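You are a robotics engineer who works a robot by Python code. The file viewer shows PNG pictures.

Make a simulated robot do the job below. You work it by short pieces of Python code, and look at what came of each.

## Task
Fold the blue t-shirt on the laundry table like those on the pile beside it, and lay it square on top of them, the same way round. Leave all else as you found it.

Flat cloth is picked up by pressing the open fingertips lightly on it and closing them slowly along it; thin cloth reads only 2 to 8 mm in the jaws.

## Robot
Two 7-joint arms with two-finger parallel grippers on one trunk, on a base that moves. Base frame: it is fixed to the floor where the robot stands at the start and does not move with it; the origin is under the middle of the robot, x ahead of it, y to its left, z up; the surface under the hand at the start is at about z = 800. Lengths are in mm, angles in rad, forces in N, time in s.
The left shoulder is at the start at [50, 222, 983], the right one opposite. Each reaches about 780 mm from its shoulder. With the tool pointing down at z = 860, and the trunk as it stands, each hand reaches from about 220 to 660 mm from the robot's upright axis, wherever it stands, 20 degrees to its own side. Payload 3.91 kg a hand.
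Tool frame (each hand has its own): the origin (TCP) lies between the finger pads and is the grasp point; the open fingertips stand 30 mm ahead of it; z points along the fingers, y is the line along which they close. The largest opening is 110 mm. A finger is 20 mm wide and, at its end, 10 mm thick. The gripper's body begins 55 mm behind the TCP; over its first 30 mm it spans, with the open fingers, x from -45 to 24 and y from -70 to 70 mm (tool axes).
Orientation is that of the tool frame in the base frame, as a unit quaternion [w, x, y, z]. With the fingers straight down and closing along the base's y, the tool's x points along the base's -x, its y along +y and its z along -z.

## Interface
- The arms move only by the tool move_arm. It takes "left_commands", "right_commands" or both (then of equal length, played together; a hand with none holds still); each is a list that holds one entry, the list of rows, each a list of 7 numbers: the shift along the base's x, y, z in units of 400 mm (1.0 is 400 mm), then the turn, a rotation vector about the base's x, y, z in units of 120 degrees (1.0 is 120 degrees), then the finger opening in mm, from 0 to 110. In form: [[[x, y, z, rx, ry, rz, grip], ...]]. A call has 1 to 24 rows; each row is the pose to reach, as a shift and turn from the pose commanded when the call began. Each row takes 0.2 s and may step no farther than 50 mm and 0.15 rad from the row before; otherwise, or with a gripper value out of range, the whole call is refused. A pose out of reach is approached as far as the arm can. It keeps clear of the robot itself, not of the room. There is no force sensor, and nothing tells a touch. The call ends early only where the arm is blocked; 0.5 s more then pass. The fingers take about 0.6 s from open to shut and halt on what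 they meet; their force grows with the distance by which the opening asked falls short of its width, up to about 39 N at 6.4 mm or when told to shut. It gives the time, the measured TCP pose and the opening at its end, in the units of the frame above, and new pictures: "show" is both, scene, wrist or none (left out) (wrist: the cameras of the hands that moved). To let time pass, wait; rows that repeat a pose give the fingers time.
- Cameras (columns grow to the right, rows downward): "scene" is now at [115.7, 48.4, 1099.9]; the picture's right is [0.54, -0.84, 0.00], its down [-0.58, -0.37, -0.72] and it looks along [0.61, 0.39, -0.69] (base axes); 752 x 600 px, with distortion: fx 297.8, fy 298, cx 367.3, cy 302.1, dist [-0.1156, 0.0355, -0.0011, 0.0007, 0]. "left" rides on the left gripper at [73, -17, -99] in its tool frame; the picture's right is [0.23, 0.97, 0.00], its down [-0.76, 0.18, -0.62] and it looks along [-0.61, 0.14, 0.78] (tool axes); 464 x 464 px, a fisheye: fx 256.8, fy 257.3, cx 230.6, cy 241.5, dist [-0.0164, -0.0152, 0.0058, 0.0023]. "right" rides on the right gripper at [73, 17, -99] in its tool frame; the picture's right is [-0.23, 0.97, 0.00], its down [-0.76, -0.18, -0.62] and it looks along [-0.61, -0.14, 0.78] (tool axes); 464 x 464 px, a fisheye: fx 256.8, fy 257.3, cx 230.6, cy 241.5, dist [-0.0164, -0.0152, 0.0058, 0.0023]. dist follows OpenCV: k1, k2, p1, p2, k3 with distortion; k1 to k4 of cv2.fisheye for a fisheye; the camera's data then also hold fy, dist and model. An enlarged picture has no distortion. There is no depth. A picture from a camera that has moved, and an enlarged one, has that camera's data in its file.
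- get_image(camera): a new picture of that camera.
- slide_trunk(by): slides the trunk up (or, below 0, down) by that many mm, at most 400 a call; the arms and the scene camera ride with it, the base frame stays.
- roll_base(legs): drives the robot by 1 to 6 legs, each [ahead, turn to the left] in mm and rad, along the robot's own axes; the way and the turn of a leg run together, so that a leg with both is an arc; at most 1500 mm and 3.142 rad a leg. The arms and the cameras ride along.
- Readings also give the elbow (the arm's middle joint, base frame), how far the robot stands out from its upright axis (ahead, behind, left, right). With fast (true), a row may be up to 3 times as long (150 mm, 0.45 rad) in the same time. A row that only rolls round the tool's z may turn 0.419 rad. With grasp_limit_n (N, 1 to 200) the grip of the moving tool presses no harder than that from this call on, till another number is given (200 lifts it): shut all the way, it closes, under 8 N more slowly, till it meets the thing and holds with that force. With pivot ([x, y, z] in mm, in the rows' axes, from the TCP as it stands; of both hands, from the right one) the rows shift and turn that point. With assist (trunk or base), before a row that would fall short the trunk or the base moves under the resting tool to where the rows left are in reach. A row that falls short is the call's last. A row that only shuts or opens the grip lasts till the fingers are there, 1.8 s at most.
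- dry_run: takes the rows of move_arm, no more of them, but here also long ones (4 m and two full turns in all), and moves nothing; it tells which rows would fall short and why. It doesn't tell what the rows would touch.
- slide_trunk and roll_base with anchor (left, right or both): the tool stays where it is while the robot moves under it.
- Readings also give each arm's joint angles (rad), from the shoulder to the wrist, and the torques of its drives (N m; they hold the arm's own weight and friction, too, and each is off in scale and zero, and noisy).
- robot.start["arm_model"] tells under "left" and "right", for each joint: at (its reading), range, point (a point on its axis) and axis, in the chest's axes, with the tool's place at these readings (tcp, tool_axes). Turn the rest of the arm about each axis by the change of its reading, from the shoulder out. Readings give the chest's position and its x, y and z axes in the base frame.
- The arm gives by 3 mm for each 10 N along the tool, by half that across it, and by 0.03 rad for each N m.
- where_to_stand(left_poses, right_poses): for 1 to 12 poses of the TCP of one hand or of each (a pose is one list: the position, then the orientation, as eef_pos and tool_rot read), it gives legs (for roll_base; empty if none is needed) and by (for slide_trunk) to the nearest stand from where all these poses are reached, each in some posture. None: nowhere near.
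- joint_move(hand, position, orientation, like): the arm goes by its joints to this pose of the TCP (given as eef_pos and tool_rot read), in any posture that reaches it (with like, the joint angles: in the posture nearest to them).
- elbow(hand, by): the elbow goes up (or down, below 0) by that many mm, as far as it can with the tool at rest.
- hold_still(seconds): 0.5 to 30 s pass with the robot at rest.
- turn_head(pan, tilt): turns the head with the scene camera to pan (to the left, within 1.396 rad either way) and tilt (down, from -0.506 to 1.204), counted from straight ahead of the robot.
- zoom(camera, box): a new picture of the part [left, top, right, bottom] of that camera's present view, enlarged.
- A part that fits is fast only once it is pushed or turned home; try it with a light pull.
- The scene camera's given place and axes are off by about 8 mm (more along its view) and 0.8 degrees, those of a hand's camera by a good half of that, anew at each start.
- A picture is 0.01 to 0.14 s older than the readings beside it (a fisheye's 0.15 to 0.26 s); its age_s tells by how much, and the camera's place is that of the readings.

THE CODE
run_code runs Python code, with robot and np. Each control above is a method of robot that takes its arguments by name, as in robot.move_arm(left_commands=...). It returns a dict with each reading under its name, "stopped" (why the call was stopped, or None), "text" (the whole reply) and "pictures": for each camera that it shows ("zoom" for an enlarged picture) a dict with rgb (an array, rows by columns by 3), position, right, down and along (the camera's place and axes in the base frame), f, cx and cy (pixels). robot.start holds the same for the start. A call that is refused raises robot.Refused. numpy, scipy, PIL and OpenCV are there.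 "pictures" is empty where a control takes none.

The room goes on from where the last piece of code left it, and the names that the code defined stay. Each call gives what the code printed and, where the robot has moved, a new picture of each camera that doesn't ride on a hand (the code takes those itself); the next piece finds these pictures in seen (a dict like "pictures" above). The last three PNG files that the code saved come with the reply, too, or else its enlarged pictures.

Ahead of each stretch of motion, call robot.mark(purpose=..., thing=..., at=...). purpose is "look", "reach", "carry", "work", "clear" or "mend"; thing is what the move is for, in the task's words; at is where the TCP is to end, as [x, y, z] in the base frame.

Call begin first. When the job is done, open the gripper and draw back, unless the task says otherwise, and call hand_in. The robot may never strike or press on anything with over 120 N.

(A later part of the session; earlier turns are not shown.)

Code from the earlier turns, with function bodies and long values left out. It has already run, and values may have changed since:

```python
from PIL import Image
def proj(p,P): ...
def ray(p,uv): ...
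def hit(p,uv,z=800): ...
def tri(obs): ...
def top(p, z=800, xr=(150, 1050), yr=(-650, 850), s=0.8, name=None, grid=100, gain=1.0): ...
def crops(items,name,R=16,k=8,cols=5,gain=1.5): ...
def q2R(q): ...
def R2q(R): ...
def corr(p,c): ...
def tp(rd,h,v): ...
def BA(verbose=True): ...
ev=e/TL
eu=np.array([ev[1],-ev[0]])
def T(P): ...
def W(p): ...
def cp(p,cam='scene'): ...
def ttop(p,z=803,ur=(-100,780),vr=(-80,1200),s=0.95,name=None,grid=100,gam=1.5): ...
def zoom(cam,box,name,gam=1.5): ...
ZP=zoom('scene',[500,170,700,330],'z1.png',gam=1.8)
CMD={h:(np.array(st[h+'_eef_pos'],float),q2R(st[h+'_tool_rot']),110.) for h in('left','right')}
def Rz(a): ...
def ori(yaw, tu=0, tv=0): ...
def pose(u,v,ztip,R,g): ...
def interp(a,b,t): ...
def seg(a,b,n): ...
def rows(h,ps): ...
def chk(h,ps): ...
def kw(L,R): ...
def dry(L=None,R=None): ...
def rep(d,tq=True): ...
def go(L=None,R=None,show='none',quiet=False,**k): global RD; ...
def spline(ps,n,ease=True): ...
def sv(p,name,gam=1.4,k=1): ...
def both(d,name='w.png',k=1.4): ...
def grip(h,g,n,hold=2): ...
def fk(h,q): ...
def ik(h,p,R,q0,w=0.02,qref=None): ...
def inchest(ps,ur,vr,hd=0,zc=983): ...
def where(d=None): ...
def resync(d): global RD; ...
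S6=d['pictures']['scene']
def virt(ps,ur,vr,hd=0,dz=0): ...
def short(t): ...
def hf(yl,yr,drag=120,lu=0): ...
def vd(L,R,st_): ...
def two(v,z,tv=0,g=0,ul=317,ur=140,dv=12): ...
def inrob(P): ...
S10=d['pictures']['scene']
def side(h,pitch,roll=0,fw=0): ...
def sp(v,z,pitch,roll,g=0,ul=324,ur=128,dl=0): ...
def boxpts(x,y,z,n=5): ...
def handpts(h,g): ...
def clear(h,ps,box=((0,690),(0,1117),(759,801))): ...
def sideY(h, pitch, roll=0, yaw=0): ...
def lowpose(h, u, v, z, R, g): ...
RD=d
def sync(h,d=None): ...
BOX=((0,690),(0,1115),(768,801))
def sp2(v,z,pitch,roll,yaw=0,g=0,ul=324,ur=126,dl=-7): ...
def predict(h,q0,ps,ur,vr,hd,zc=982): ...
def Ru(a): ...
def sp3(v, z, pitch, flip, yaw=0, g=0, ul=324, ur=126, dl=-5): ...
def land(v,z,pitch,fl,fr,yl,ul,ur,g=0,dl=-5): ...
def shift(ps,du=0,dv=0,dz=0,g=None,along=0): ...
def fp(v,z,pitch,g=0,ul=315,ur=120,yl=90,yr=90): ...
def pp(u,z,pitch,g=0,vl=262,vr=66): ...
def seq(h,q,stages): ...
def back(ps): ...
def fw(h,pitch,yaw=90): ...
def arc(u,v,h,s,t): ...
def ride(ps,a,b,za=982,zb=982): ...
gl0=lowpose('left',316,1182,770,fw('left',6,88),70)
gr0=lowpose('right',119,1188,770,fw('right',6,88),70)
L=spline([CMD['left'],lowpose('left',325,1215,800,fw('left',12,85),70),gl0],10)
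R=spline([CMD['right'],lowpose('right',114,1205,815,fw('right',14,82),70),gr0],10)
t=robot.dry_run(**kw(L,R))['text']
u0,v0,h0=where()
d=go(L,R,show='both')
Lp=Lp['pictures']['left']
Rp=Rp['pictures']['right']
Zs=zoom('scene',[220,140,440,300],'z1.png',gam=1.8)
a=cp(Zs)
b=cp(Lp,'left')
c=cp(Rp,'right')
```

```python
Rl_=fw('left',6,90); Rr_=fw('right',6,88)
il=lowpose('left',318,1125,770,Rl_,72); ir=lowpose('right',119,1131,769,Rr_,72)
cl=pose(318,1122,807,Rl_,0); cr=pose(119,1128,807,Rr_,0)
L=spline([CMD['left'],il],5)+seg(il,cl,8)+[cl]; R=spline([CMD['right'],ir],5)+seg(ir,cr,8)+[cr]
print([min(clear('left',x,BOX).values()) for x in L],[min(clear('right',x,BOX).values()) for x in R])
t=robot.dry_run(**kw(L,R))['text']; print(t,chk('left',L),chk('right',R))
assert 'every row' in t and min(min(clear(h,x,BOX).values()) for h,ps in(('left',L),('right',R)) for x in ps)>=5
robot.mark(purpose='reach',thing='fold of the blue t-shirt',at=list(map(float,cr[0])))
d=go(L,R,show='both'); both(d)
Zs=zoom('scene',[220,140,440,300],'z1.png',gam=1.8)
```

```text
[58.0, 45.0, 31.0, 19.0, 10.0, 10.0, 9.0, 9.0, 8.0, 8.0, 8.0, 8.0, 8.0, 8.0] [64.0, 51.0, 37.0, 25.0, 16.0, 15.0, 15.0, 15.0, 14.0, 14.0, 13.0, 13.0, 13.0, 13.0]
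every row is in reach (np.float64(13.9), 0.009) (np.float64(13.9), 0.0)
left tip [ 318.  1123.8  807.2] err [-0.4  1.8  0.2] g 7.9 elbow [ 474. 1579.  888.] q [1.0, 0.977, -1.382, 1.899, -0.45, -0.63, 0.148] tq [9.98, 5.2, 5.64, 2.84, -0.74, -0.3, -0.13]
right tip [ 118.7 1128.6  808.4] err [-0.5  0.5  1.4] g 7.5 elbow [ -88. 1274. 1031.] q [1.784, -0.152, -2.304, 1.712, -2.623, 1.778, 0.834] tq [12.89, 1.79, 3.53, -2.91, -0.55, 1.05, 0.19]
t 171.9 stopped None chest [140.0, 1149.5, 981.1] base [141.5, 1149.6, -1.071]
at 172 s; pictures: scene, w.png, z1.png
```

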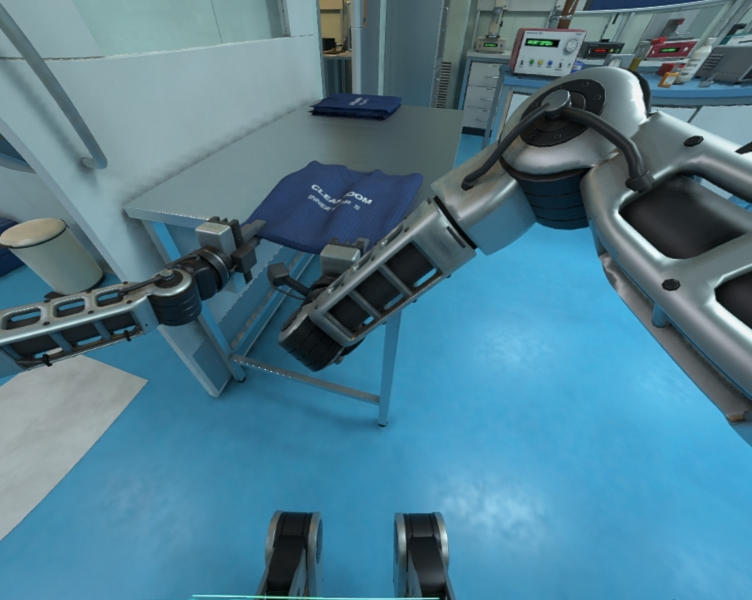

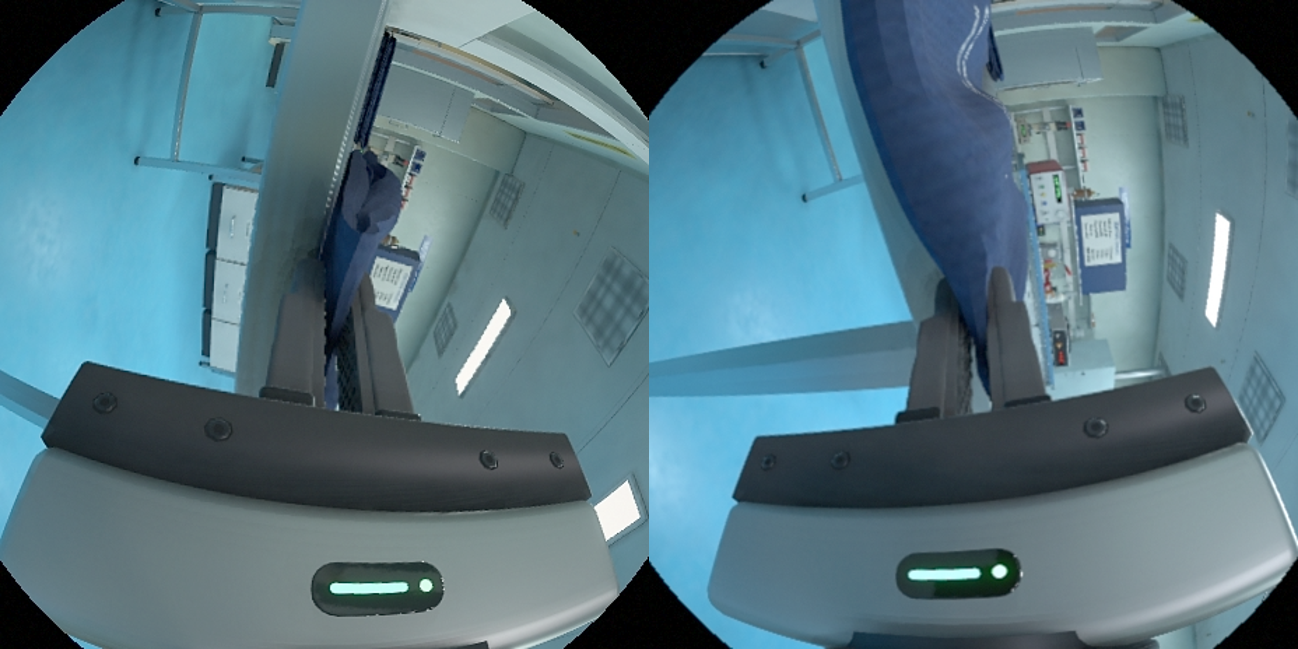

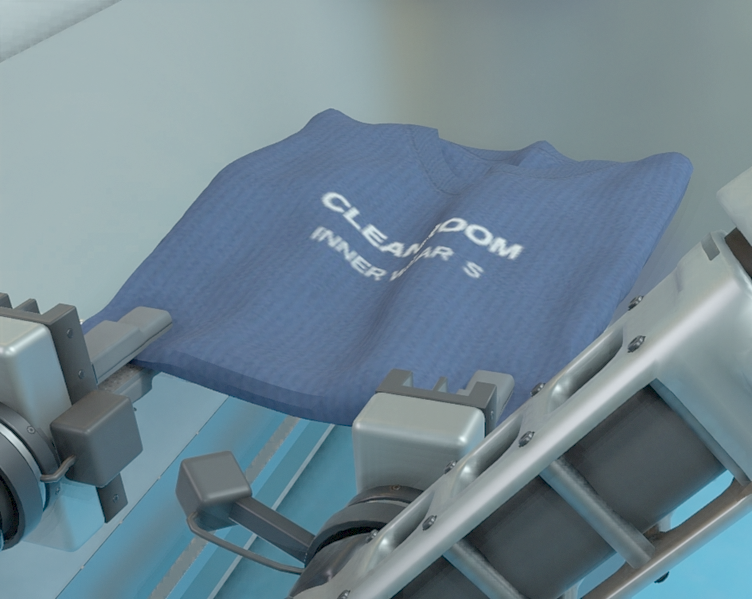

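```python
def fq(v,z,pitch,ul=320,ur=117,dl=-5,yaw=90): return pose(ul,v+dl,z,fw('left',pitch,yaw),0),pose(ur,v,z,fw('right',pitch,yaw-1),0)
P=[fq(1128,845,8),fq(1112,930,14),fq(1082,1060,18),fq(1055,1185,18)]
L=spline([CMD['left']]+[p[0] for p in P],20); R=spline([CMD['right']]+[p[1] for p in P],20)
t=robot.dry_run(**kw(L,R))['text']; print(t,chk('left',L),chk('right',R))
assert 'every row' in t and min(min(clear(h,x,BOX).values()) for h,ps in(('left',L),('right',R)) for x in ps)>=5
robot.mark(purpose='carry',thing='folded blue t-shirt',at=list(map(float,W([305,66,860]))))
d=go(L,R,show='both'); both(d)
Zs=zoom('scene',[150,0,480,260],'z1.png',gam=1.9)
```

```text
every row is in reach (np.float64(24.0), 0.027) (np.float64(24.0), 0.027)
left tip [ 318.2 1049.5 1185.1] err [-1.7 -0.9  0.1] g 7.8 elbow [ 414. 1488. 1106.] q [2.059, 0.6, -1.417, 1.237, 1.312, -0.949, -1.091] tq [13.33, -0.42, 5.0, -1.29, -0.96, 1.07, -0.07]
right tip [ 116.4 1054.8 1185.1] err [-0.5 -0.3  0.1] g 7.4 elbow [-160. 1327. 1183.] q [2.335, 0.058, -1.756, 1.168, -2.049, 1.447, -0.239] tq [13.18, 3.35, 3.75, -5.74, -0.89, 0.06, 0.09]
t 176.6 stopped None chest [140.1, 1149.4, 981.5] base [141.5, 1149.6, -1.071]
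at 177 s; pictures: scene, w.png, z1.png
```

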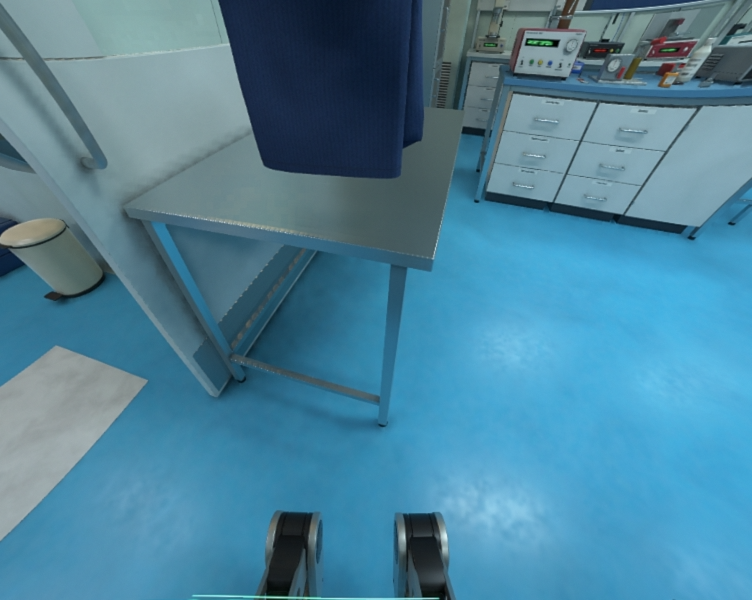

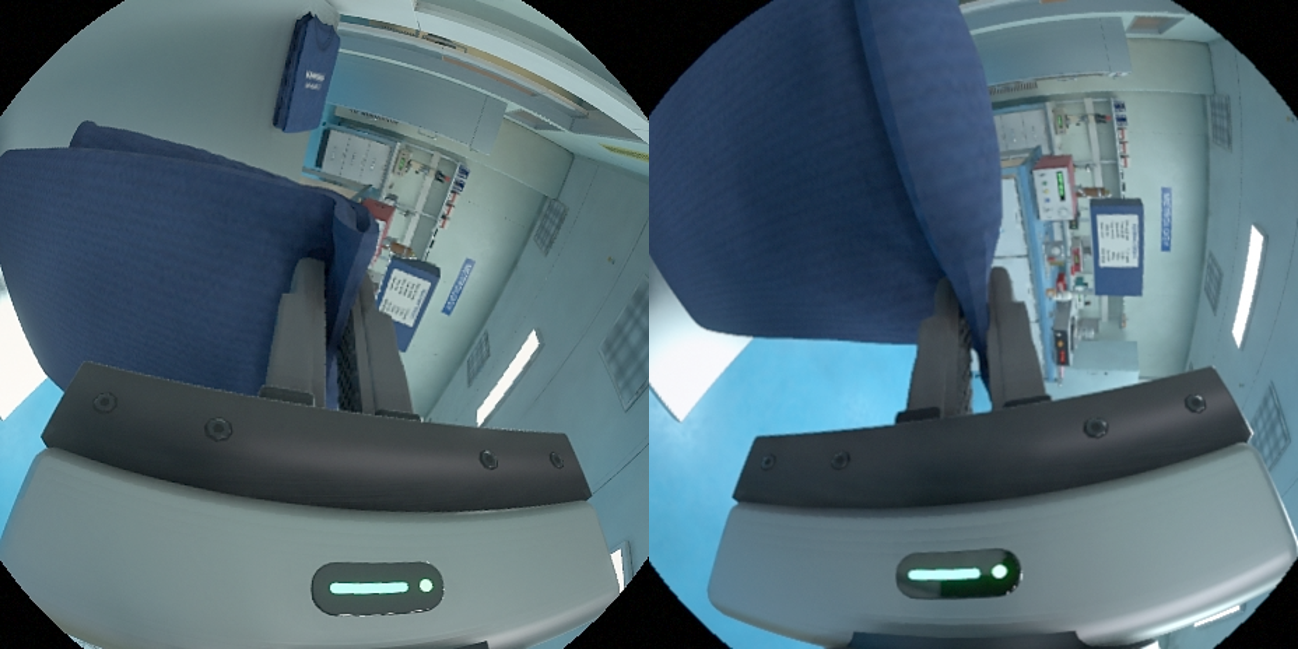

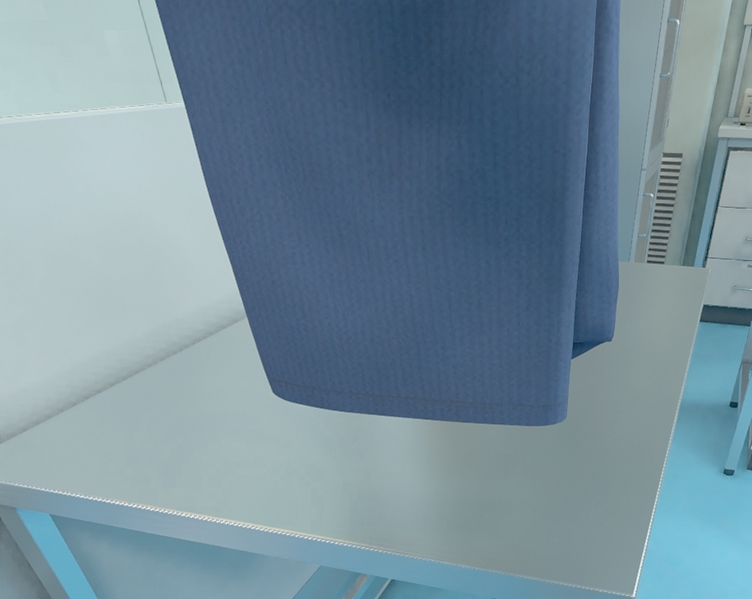

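```python
a=cp(Zs); b=cp(d['pictures']['left'],'left'); c=cp(d['pictures']['right'],'right')
X,e=tri([(a,(565,420)),(c,((700-649)/1.4,325/1.4))]); print('hem near',T(X).round(0),e)
X,e=tri([(a,(275,398)),(b,(1/1.4,153/1.4))]); print('hem far',T(X).round(0),e)
r_=ray(b,(85/1.4,122/1.4)); print('shoulder far',[T(b['position']+r_*(uu-T(b['position'])[0])/(r_[:2]@eu)).round(0) for uu in (340,350,360)])
r_=ray(a,(612,340)); print('shoulder near',[T(a['position']+r_*(uu-T(a['position'])[0])/(r_[:2]@eu)).round(0) for uu in (75,80,85,90)])
Zp=robot.zoom(camera='left',box=[170,0,280,110])['pictures']['zoom']
ttop(cp(Zp,'left'),z=833,ur=(230,680),vr=(-20,360),s=1.6,grid=50,name='t1.png',gam=1.9)
ttop(cp(S6),z=833,ur=(230,680),vr=(-20,360),s=1.6,grid=50,name='t2.png',gam=1.9)
ttop(cp(ZP),z=833,ur=(230,680),vr=(-20,360),s=1.6,grid=50,name='t3.png',gam=1.9);
```

```text
hem near [  87. 1044.  894.] [array([-11.1,   4.2]), array([5. , 3.4])]
hem far [ 343. 1037.  882.] [array([ 1.1, -0.7]), array([-0.6, -0.4])]
shoulder far [array([340., 879., 805.]), array([350., 938., 885.]), array([360., 997., 966.])]
shoulder near [array([ 75., 833., 896.]), array([ 80., 791., 883.]), array([ 85., 749., 871.]), array([ 90., 707., 858.])]
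at 177 s; pictures: t1.png, t2.png, t3.png
```

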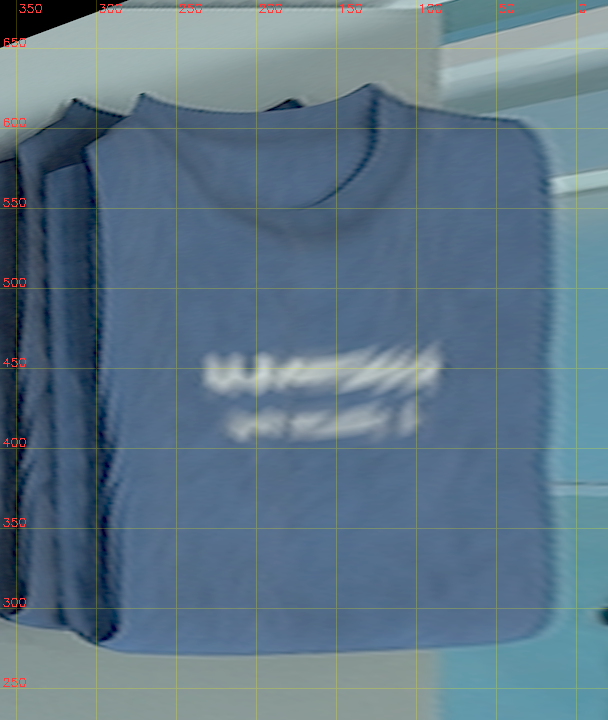

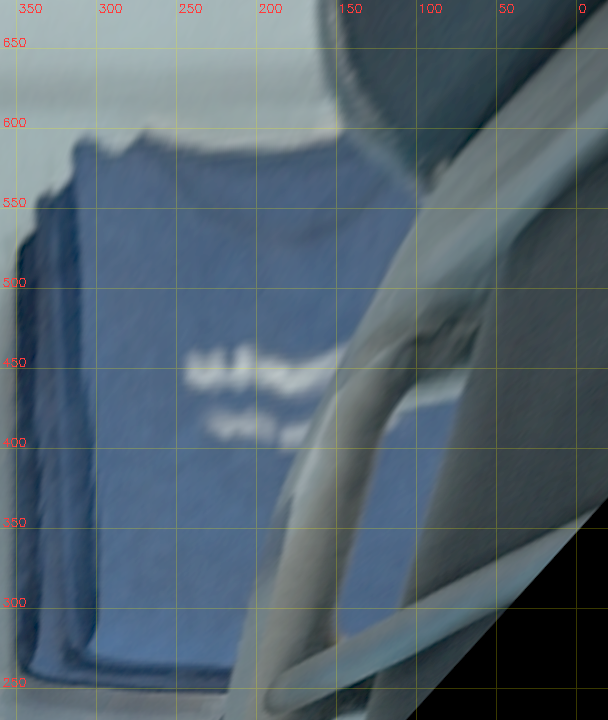

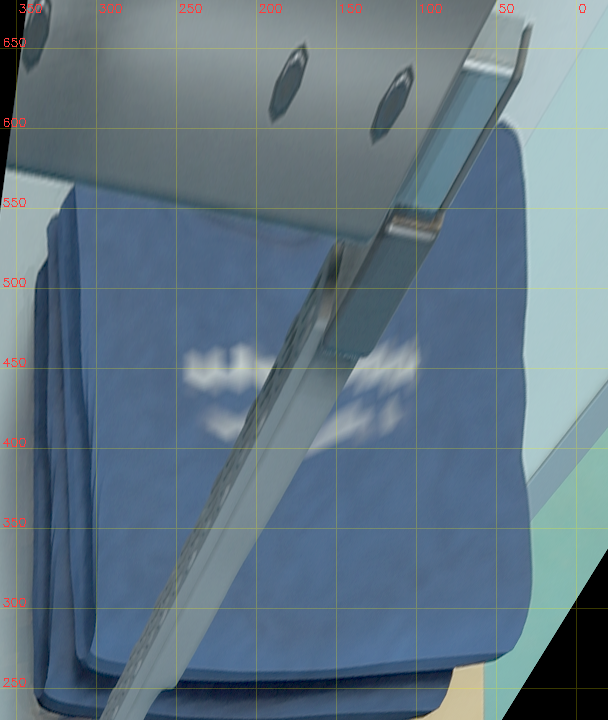

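```python
print('cabinets',[T(hit(cp(S10),uv,0)).round(0) for uv in [(450,208),(660,232),(751,330),(751,500)]])
def pp(u,z,pitch,g=0,vc=163,half=101,dl=3): return pose(u+dl,vc+half,z,Rz(np.pi/2)@fw('left',pitch),g),pose(u,vc-half,z,Rz(np.pi/2)@fw('right',pitch),g)
SF=(-170,277,-8)
u0,v0,h0=where(); here=(u0,v0,np.degrees(h0))
tl,tr=[ride(x,SF,here) for x in pp(350,1192,15)]
L=spline([CMD['left'],tl],12); R=spline([CMD['right'],tr],12)
full=[pp(350,1192,15),pp(608,1175,3),pp(600,1135,3),pp(450,1000,15),pp(302,856,28),pp(255,868,34)]
print('virtual',short(robot.dry_run(**kw([tl]+virt([x[0] for x in full],*SF),[tr]+virt([x[1] for x in full],*SF)))['text']))
t=robot.dry_run(**kw(L,R))['text']; print(t,chk('left',L),chk('right',R))
for i,(h,ps) in enumerate((('left',L),('right',R))):
    st=[(ps,here,982)]+[(seg(a_[i],b_[i],5),SF,982) for a_,b_ in zip(full,full[1:])]
    seq(h,RD[h+'_joint angles'],st)
```

```text
cabinets [array([-227., -809.,    0.]), array([-1837.,  -855.,     0.]), array([-1781.,   116.,     0.]), array([-1198.,   948.,     0.])]
virtual every row is in reach
every row is in reach (np.float64(19.3), 0.044) (np.float64(13.7), 0.042)
left [ 2.32  0.35 -1.51  1.69  1.   -1.64 -0.19] maxerr 0.0 elbow [ 342. 1487. 1177.] wrist [  93. 1360. 1249.]
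left [ 1.99  0.03 -1.69  0.63  0.68 -0.82 -0.44] maxerr 0.1 elbow [ 179.  441. 1101.] wrist [ 391.  264. 1186.]
left [ 1.96  0.12 -1.73  0.86  0.57 -0.9  -0.26] maxerr 0.0 elbow [ 187.  469. 1091.] wrist [ 383.  264. 1146.]
left [ 1.93  0.39 -1.76  1.75  0.58 -1.43  0.07] maxerr 0.0 elbow [ 187.  547. 1079.] wrist [ 240.  264. 1057.]
left [ 1.75  0.33 -1.82  2.19  0.62 -1.79  0.42] maxerr 0.0 elbow [ 202.  529. 1030.] wrist [111. 264. 959.]
left [ 1.77  0.3  -1.69  2.28  0.82 -1.9   0.45] maxerr 0.0 elbow [ 202.  519. 1036.] wrist [ 76. 264. 991.]
right [ 2.38  0.75 -1.65  1.81 -1.97  1.15 -0.48] maxerr 0.0 elbow [-358. 1328. 1149.] wrist [ -92. 1278. 1249.]
right [ 1.96  0.1  -1.66  0.5  -2.03  0.46 -0.92] maxerr 0.1 elbow [ 121.    3. 1093.] wrist [ 388.   62. 1186.]
right [ 1.92  0.23 -1.7   0.78 -2.33  0.5  -0.57] maxerr 0.0 elbow [ 117.  -36. 1081.] wrist [ 380.   62. 1147.]
right [ 1.88  0.71 -1.72  1.8  -2.58  0.96 -0.19] maxerr 0.0 elbow [  51. -158. 1052.] wrist [ 237.   62. 1057.]
right [ 1.73  0.94 -1.84  2.36 -2.71  1.23  0.01] maxerr 0.0 elbow [   4. -203. 1007.] wrist [108.  62. 959.]
right [ 1.83  1.   -1.8   2.49 -2.48  1.31 -0.04] maxerr 0.0 elbow [ -14. -212. 1023.] wrist [ 73.  62. 991.]
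at 177 s; pictures: scene
```

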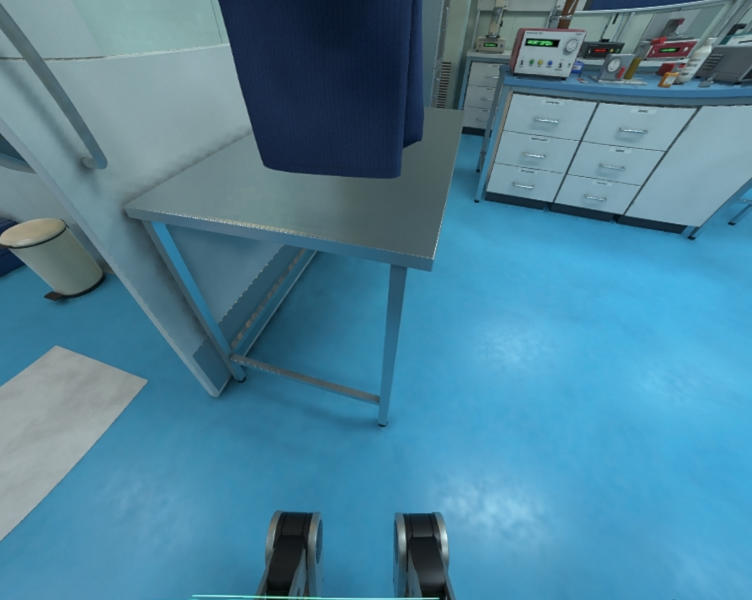

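```python
d=go(L,R)
u0,v0,h0=where()
hA=np.radians(-125); R2=300; uT=-356
du_arc=R2*(np.sin(-np.pi/2)-np.sin(hA)); s=(uT-du_arc-u0)/np.cos(hA)
u1,v1,h1=arc(u0,v0,hA,s,0); u2,v2,h2=arc(u1,v1,h1,R2*(-np.pi/2-hA),-np.pi/2-hA)
legs=[[0.,float(hA-h0)],[float(s),0.],[float(R2*(-np.pi/2-hA)),float(-np.pi/2-hA)],[float(v2-540),0.]]; print(legs,(u1,v1),(u2,v2))
d=robot.roll_base(legs=legs); resync(d); rep(d); print(where(d),np.degrees(where(d)[2]),d.get('cut short'))
```

```text
left tip [ 179.8 1168.2 1191.4] err [-2.1  0.8 -0.6] g 7.8 elbow [ 342. 1490. 1182.] q [2.34, 0.358, -1.527, 1.696, 1.028, -1.623, -0.183] tq [9.66, 2.76, 4.09, -4.6, -1.64, -0.02, -0.07]
right tip [  -3.8 1084.8 1192.2] err [-0.5 -0.7  0.2] g 7.4 elbow [-360. 1329. 1152.] q [2.389, 0.742, -1.653, 1.803, -1.97, 1.145, -0.482] tq [10.28, -0.79, 4.82, -5.27, -0.84, -0.19, 0.12]
t 180.9 stopped None chest [140.1, 1149.4, 981.4] base [141.5, 1149.6, -1.071]
[[0.0, -0.9023444479192357], [482.3464165724308, 0.0], [183.25957145940467, 0.6108652381980155], [540.4222214713477, 0.0]] (np.float64(-301.7456132866975), np.float64(1252.4951523766615)) (np.float64(-356.0), np.float64(1080.4222214713477))
left tip [-300.    33.3 1192.5] err [0. 0. 0.] g 7.8 elbow [ -55.  295. 1182.] q [2.337, 0.358, -1.527, 1.698, 1.019, -1.625, -0.18] tq [10.12, 2.48, 4.19, -4.17, -1.56, -0.03, -0.11]
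right tip [-502.     5.3 1191.5] err [0. 0. 0.] g 7.4 elbow [-773.  338. 1151.] q [2.386, 0.744, -1.651, 1.81, -1.983, 1.145, -0.475] tq [10.54, -0.95, 5.32, -4.87, -0.81, -0.14, 0.16]
t 190.8 stopped None chest [37.8, 6.9, 982.3] base [40.0, 4.3, -1.36]
(np.float64(-361.2524030506296), np.float64(548.0627884010795), np.float64(-1.5683171170736765)) -89.85795174644629 None
at 191 s; pictures: scene
```

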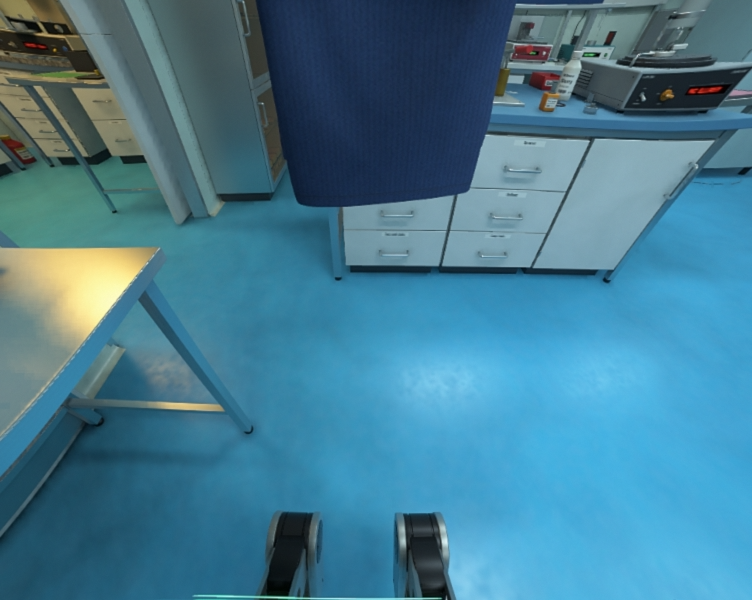

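```python
import inspect
print(where())
print(RD.keys())
d=robot.get_image(camera='scene')
p=d['pictures']['scene']
from PIL import Image
Image.fromarray(p['rgb']).save('s.png')
```

```text
(np.float64(-361.2524030506296), np.float64(548.0627884010795), np.float64(-1.5683171170736765))
dict_keys(['stopped', 'text', 't', 'left_eef_pos', 'left_tool_rot', 'left_gripper_width', 'left_joint angles', 'left_joint torques', 'left_elbow', 'right_eef_pos', 'right_tool_rot', 'right_gripper_width', 'right_joint angles', 'right_joint torques', 'right_elbow', 'trunk travel left (down, up)', 'robot x, y, heading', 'stands out', 'chest position', 'chest axes', 'head pan, tilt', 'pictures'])
at 193 s; pictures: s.png
```

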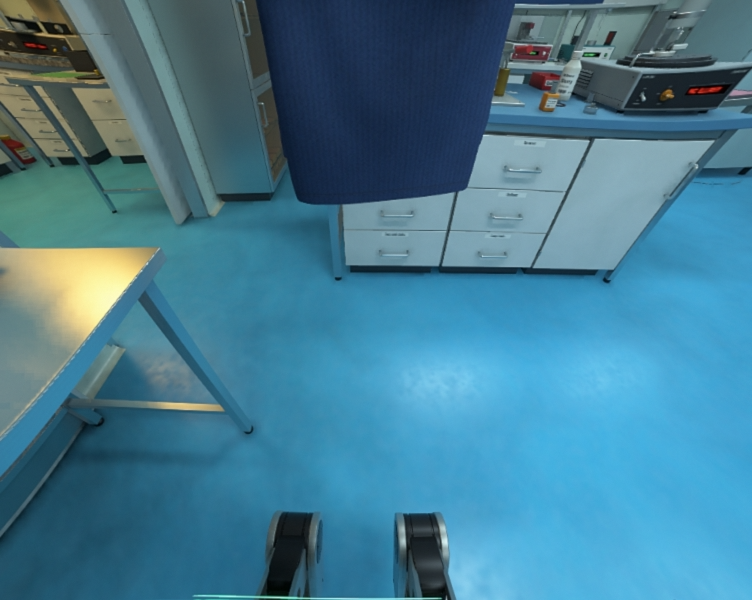

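```python
u,v,h=where()
t=np.radians(-8)-h
from scipy.optimize import fsolve
def F(x):
    a=arc(u,v,h,x[0],0); b=arc(*a,x[1],t); return [b[0]+170,b[1]-277]
s0,s1=fsolve(F,[50,300]); print(s0,s1,t)
l,r=pp(350,1192,15)
robot.mark(purpose='carry',thing='blue t-shirt',at=[float(x) for x in (l[0]+r[0])/2])
d=robot.roll_base(legs=[[float(s0),0],[float(s1),float(t)]])
print(d['text'][:1500]); resync(d)
u,v,h=where(); print(u,v,np.degrees(h))
for k in('left','right'): print(k,T(CMD[k][0][:2]),CMD[k][0][2],d[k+'_gripper_width'])
print([ (T(x[0][:2]),x[0][2]) for x in (l,r)])
```

```text
51.74947491215121 317.2045643013996 1.4286907769141302
t: 197.6
left_eef_pos: [762.5, -123.8, 1199.9]
left_tool_rot: [0.384, 0.496, 0.617, 0.475]
left_gripper_width: 7.8
left_joint angles: [2.337, 0.356, -1.527, 1.7, 1.018, -1.627, -0.18]
left_joint torques: [10.11, 1.88, 4.09, -4.38, -1.65, -0.06, 0.05]
left_elbow: [510.0, 110.6, 1181.4]
right_eef_pos: [802.5, -320.1, 1199.3]
right_tool_rot: [0.384, 0.498, 0.616, 0.474]
right_gripper_width: 7.5
right_joint angles: [2.386, 0.744, -1.649, 1.812, -1.983, 1.147, -0.471]
right_joint torques: [10.14, -1.35, 5.23, -5.08, -0.79, -0.16, 0.08]
right_elbow: [517.0, -611.1, 1150.5]
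trunk travel left (down, up): [-224.0, 259.0]
robot x, y, heading: [275.1, -217.7, 0.07]
stands out: [550.0, 293.0, 362.0, 471.0]
chest position: [276.9, -215.8, 981.5]
chest axes: [[0.9975, 0.0706, -0.0002], [-0.0706, 0.9975, 0.0], [0.0002, 0.0, 1.0]]
head pan, tilt: [0.002, 0.799]
cut short: leg 2
-177.14782440513653 282.24045276736064 -7.92498704273855
left [319.135 273.309] 1199.9 7.8
right [317.672  72.981] 1199.3 7.5
[(array([324.022, 264.   ]), np.float64(1199.7645713530756)), (array([321.022,  62.   ]), np.float64(1199.7645713530756))]
at 198 s; pictures: scene
```

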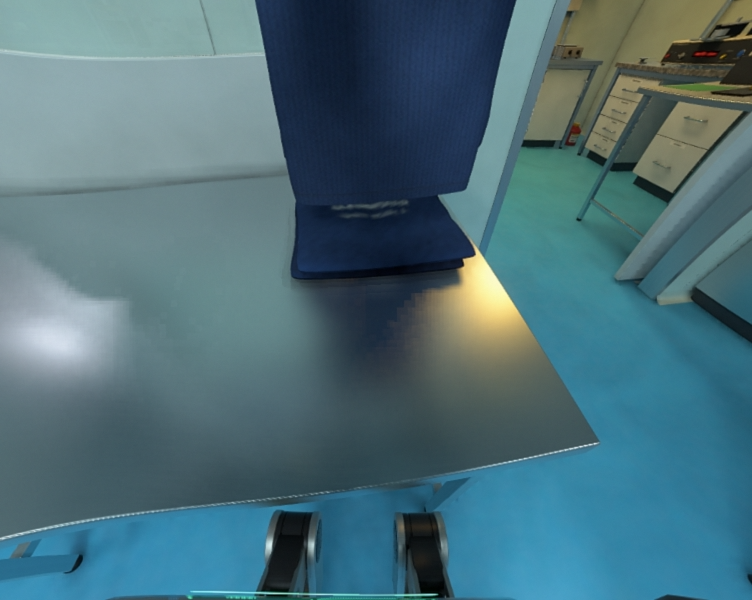

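```python
p=cp(robot.get_image(camera='scene')['pictures']['scene'],'scene')
ttop(p,800,(-60,720),(-60,520),1.3,'a.png',50,1.6)
ttop(p,833,(200,680),(-40,380),2.2,'b.png',50,2.0)
z=zoom('scene',[250,130,510,330],'c.png',1.9)
```

```text
at 199 s; pictures: a.png, b.png, c.png
```

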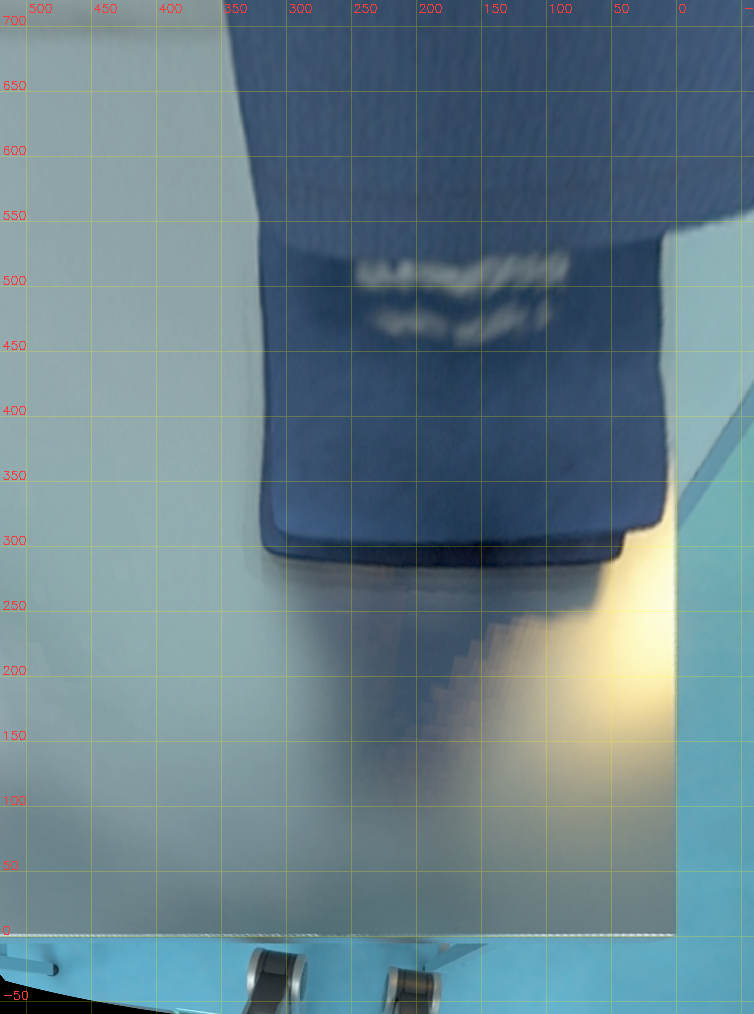

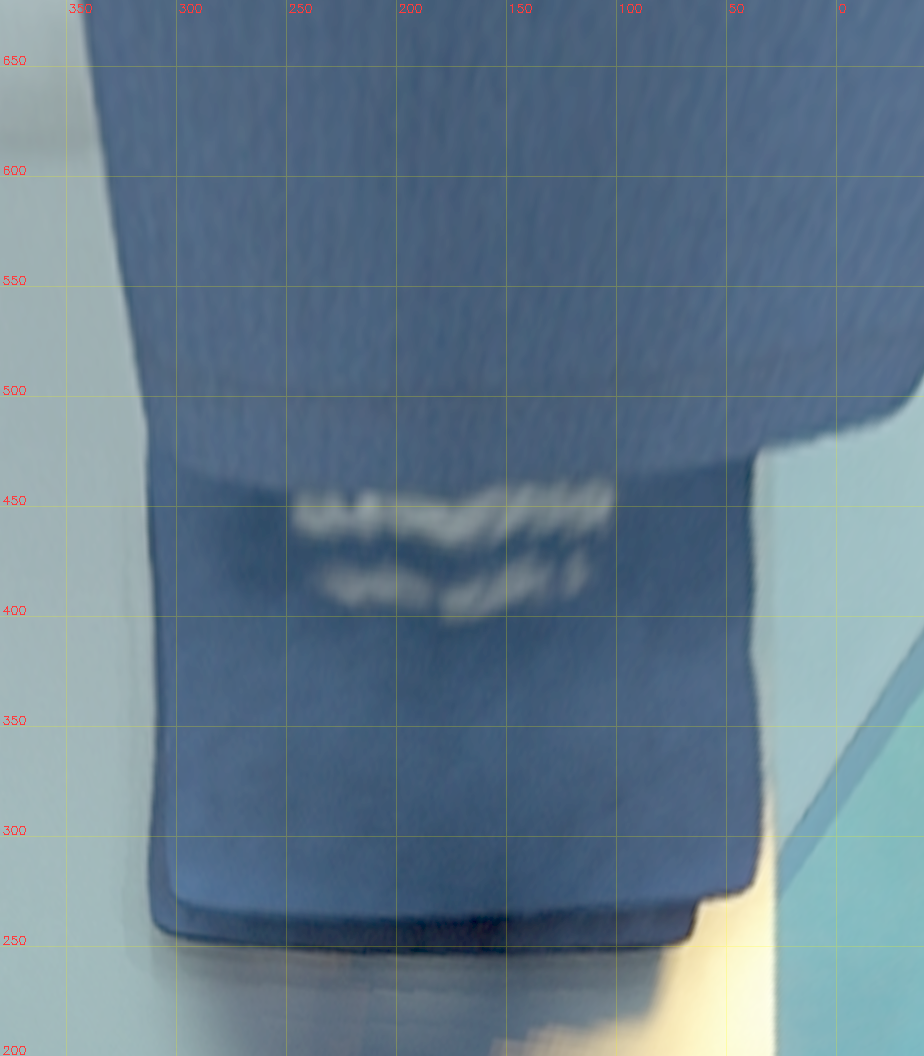

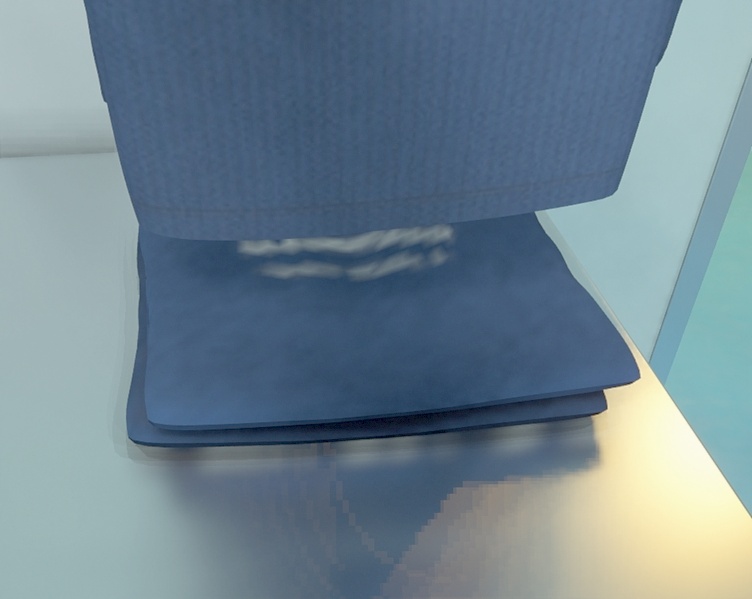

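```python
zc=cp(z,'scene')
def TT(P): return np.r_[T(P[:2]),P[2]].round(1)
print('cam',TT(p['position']))
for nm,uv in dict(hemL=(141,232),hemM=(330,236),hemR=(616,192)).items():
    print(nm,[TT(hit(zc,uv,zz)) for zz in (885,892,900)])
for nm,uv in dict(topL=(148,421),topR=(639,377),topM=(380,412),lowL=(128,440),lowR=(606,408),topL2=(146,300),topR2=(560,255)).items():
    print(nm,[TT(hit(zc,uv,zz)) for zz in (812,822,833)])
VC=167
way=[pp(480,1190,9,vc=VC),pp(608,1175,3,vc=VC)]
L=spline([CMD['left']]+[w[0] for w in way],12); R=spline([CMD['right']]+[w[1] for w in way],12)
print(chk('left',L),chk('right',R))
print(robot.dry_run(**kw(L,R))['text'][:800])
for w in [pp(620,1170,3,vc=VC),pp(608,1175,3,vc=VC),pp(608,1170,10,vc=VC),pp(608,1170,15,vc=VC),pp(600,1135,3,vc=VC),pp(600,1135,15,vc=VC)]:
    print(robot.dry_run(**kw([w[0]],[w[1]]))['text'][:400])
```

```text
cam [ -57.9  250.9 1100.7]
hemL [array([371.5, 299.4, 885. ]), array([357.6, 297.8, 892. ]), array([341.7, 296. , 900. ])]
hemM [array([354.5, 197.3, 885. ]), array([341.2, 199. , 892. ]), array([325.9, 201. , 900. ])]
hemR [array([387.4,  21.5, 885. ]), array([372.9,  28.9, 892. ]), array([356.4,  37.5, 900. ])]
topL [array([298.7, 305.4, 812. ]), array([286.3, 303.5, 822. ]), array([272.7, 301.4, 833. ])]
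topR [array([302.9,  20.8, 812. ]), array([290.4,  28.8, 822. ]), array([276.6,  37.6, 833. ])]
topM [array([290.2, 177.5, 812. ]), array([278.1, 180. , 822. ]), array([264.9, 182.8, 833. ])]
lowL [array([284. , 315.6, 812. ]), array([272.2, 313.3, 822. ]), array([259.1, 310.9, 833. ])]
lowR [array([277.6,  50.6, 812. ]), array([266. ,  57.6, 822. ]), array([253.2,  65.2, 833. ])]
topL2 [array([423.2, 309.7, 812. ]), array([406.5, 307.7, 822. ]), array([388.2, 305.4, 833. ])]
topR2 [array([446.8,  20.7, 812. ]), array([429.4,  28.7, 822. ]), array([410.1,  37.5, 833. ])]
(np.float64(26.7), 0.021) (np.float64(26.6), 0.021)
every row is in reach
right hand would fall short: row 1 (row 1: the arm is stretched; short by 4.0 mm and 0.0 rad; the last pose is in reach with the trunk moved by 50.0 mm; with assist the robot looks for a place from which the rows are in reach)
every row is in reach
right hand would fall short: row 1 (row 1: the arm is stretched; short by 6.0 mm and 0.0 rad; the last pose is in reach with the trunk moved by 50.0 mm; with assist the robot looks for a place from which the rows are in reach)
left hand would fall short: row 1 (row 1: the arm is stretched; short by 11.0 mm and 0.0 rad; the last pose is in reach with the trunk moved by 50.0 mm; with assist the robot looks for a place from which the rows are in reach)
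right hand would fall short: row 1 (row 1: the arm is stretched; short by 18.0 mm and 0.0 rad; the last pose is in reach with the trunk moved by 50.0 mm; with assist the rob
every row is in reach
every row is in reach
at 199 s; pictures: scene
```

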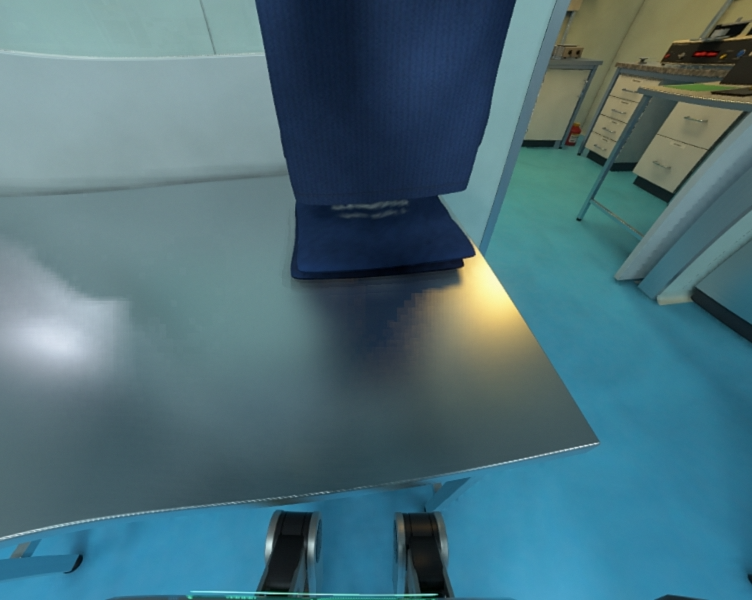

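```python
VC=173
way=[pp(480,1190,9,vc=VC),pp(608,1175,3,vc=VC)]
L=spline([CMD['left']]+[w[0] for w in way],13); R=spline([CMD['right']]+[w[1] for w in way],13)
dr=robot.dry_run(**kw(L,R))['text']; print(dr[:300])
if dr.startswith('every'):
    robot.mark(purpose='carry',thing='blue t-shirt',at=[float(x) for x in (L[-1][0]+R[-1][0])/2])
    d=go(L,R,show='both')
    P1={k:cp(v,k) for k,v in d['pictures'].items()}
    im=np.hstack([d['pictures']['left']['rgb'],d['pictures']['right']['rgb']])
    Image.fromarray(np.clip(255*(im/255.)**(1/1.6),0,255).astype(np.uint8)).resize((1392,696)).save('w.png')
    z=zoom('scene',[260,60,500,290],'c.png',1.9)
```

```text
every row is in reach
left tip [ 609.3  274.8 1173.8] err [-1.8  0.4 -1.2] g 7.6 elbow [ 178.  450. 1101.] q [1.979, 0.031, -1.656, 0.618, 0.668, -0.817, -0.464] tq [15.69, 1.94, 2.86, -2.22, -1.31, 0.36, 0.04]
right tip [ 606.8   71.  1174.9] err [-1.  -1.3 -0.1] g 7.5 elbow [ 118.   19. 1093.] q [1.955, 0.068, -1.653, 0.452, -1.986, 0.454, -0.967] tq [17.55, 1.79, 2.57, -2.99, -0.33, -0.64, 0.03]
t 202.7 stopped None chest [277.2, -215.8, 981.6] base [275.3, -217.7, 0.071]
at 203 s; pictures: scene, w.png, c.png
```

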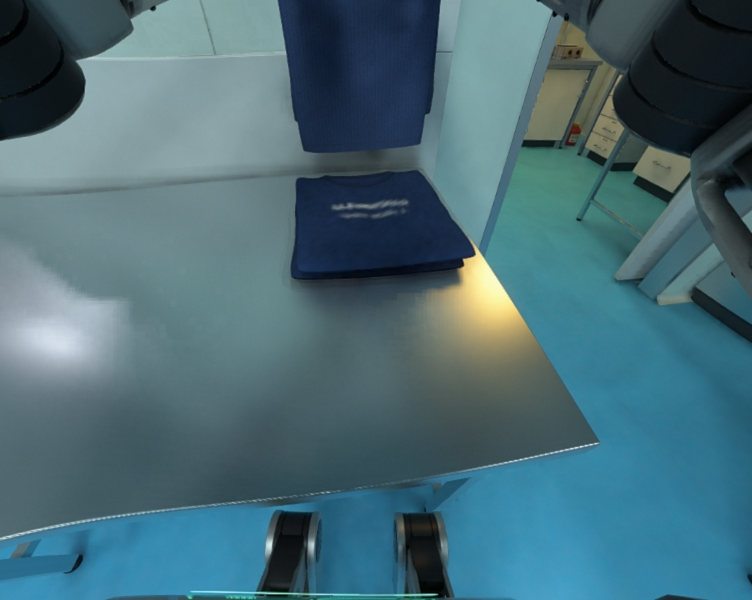

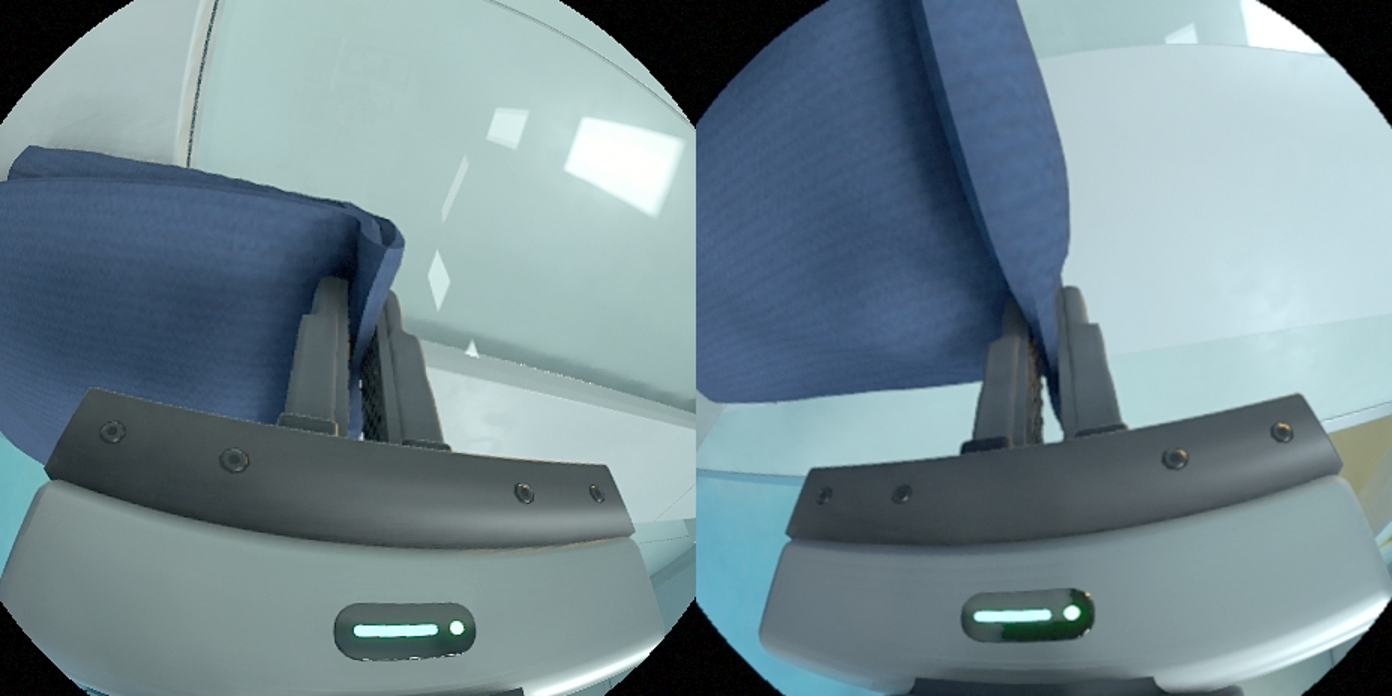

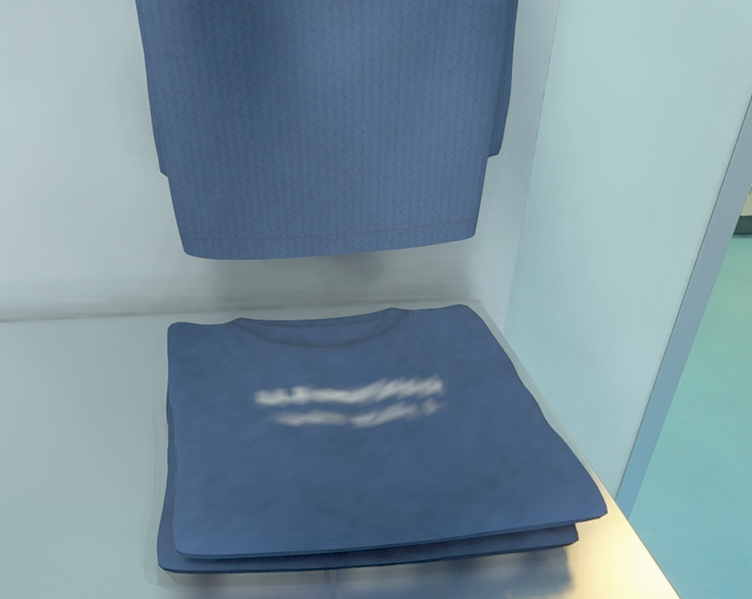

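```python
z2=cp(z,'scene')
def hitU(pic,uv,u):
    d=ray(pic,uv); c=pic['position']; cu=T(c[:2])[0]; du=d[:2]@eu
    return c+d*(u-cu)/du
for nm,uv in dict(hemL=(186,254),hemM=(300,258),hemR=(475,236),shL=(162,173),shR=(501,153)).items():
    print(nm,[TT(hitU(z2,uv,u)) for u in (610,625,640,670)])
for nm,uv in dict(farL=(169,324),farR=(470,306),neckL=(239,318),neckR=(399,308),nearL=(176,552),nearR=(606,513),nearM=(390,540)).items():
    print(nm,[TT(hit(z2,uv,zz)) for zz in (822,828,833)])
print('wall',TT(hit(z2,(100,318),800)),TT(hit(z2,(470,301),800)))
zz=zoom('scene',[280,100,450,200],'c.png',2.0)
pl=robot.get_image(camera='left')['pictures']['left']; pl=cp(pl,'left')
print(TT(pl['position']))
zl=zoom('left',[0,60,200,260],'l.png',1.7)
```

```text
hemL [array([610. , 293.3, 882.7]), array([625. , 294.3, 877.8]), array([640. , 295.3, 872.9]), array([670. , 297.2, 863.1])]
hemM [array([610. , 195.5, 875.8]), array([625. , 194.3, 870.7]), array([640. , 193. , 865.7]), array([670. , 190.5, 855.6])]
hemR [array([610. ,  39.2, 888.1]), array([625. ,  34.5, 883.4]), array([640. ,  29.7, 878.6]), array([670. ,  20.2, 869. ])]
shL [array([610. , 303.2, 943.2]), array([625. , 304.4, 939.6]), array([640. , 305.6, 936.1]), array([670. , 307.9, 929. ])]
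shR [array([610. ,  26.2, 950.6]), array([625. ,  21.1, 947.3]), array([640. ,  16.1, 943.9]), array([670. ,   6. , 937.2])]
farL [array([614.7, 317.9, 822. ]), array([600.2, 316.4, 828. ]), array([588.2, 315.2, 833. ])]
farR [array([622.2,  31.3, 822. ]), array([607.6,  36. , 828. ]), array([595.4,  40. , 833. ])]
neckL [array([620.5, 253.6, 822. ]), array([605.9, 253.6, 828. ]), array([593.7, 253.5, 833. ])]
neckR [array([625.6, 100.5, 822. ]), array([610.9, 103.8, 828. ]), array([598.6, 106.5, 833. ])]
nearL [array([285.1, 303.4, 822. ]), array([277.7, 302.3, 828. ]), array([271.6, 301.3, 833. ])]
nearR [array([289.5,  29.3, 822. ]), array([282. ,  34.1, 828. ]), array([275.8,  38. , 833. ])]
nearM [array([280., 173., 822.]), array([272.7, 174.7, 828. ]), array([266.7, 176.1, 833. ])]
wall [690.3 392.1 800. ] [688.6  10.6 800. ]
[ 482.5  345.2 1163.9]
at 203 s; pictures: c.png, l.png
```

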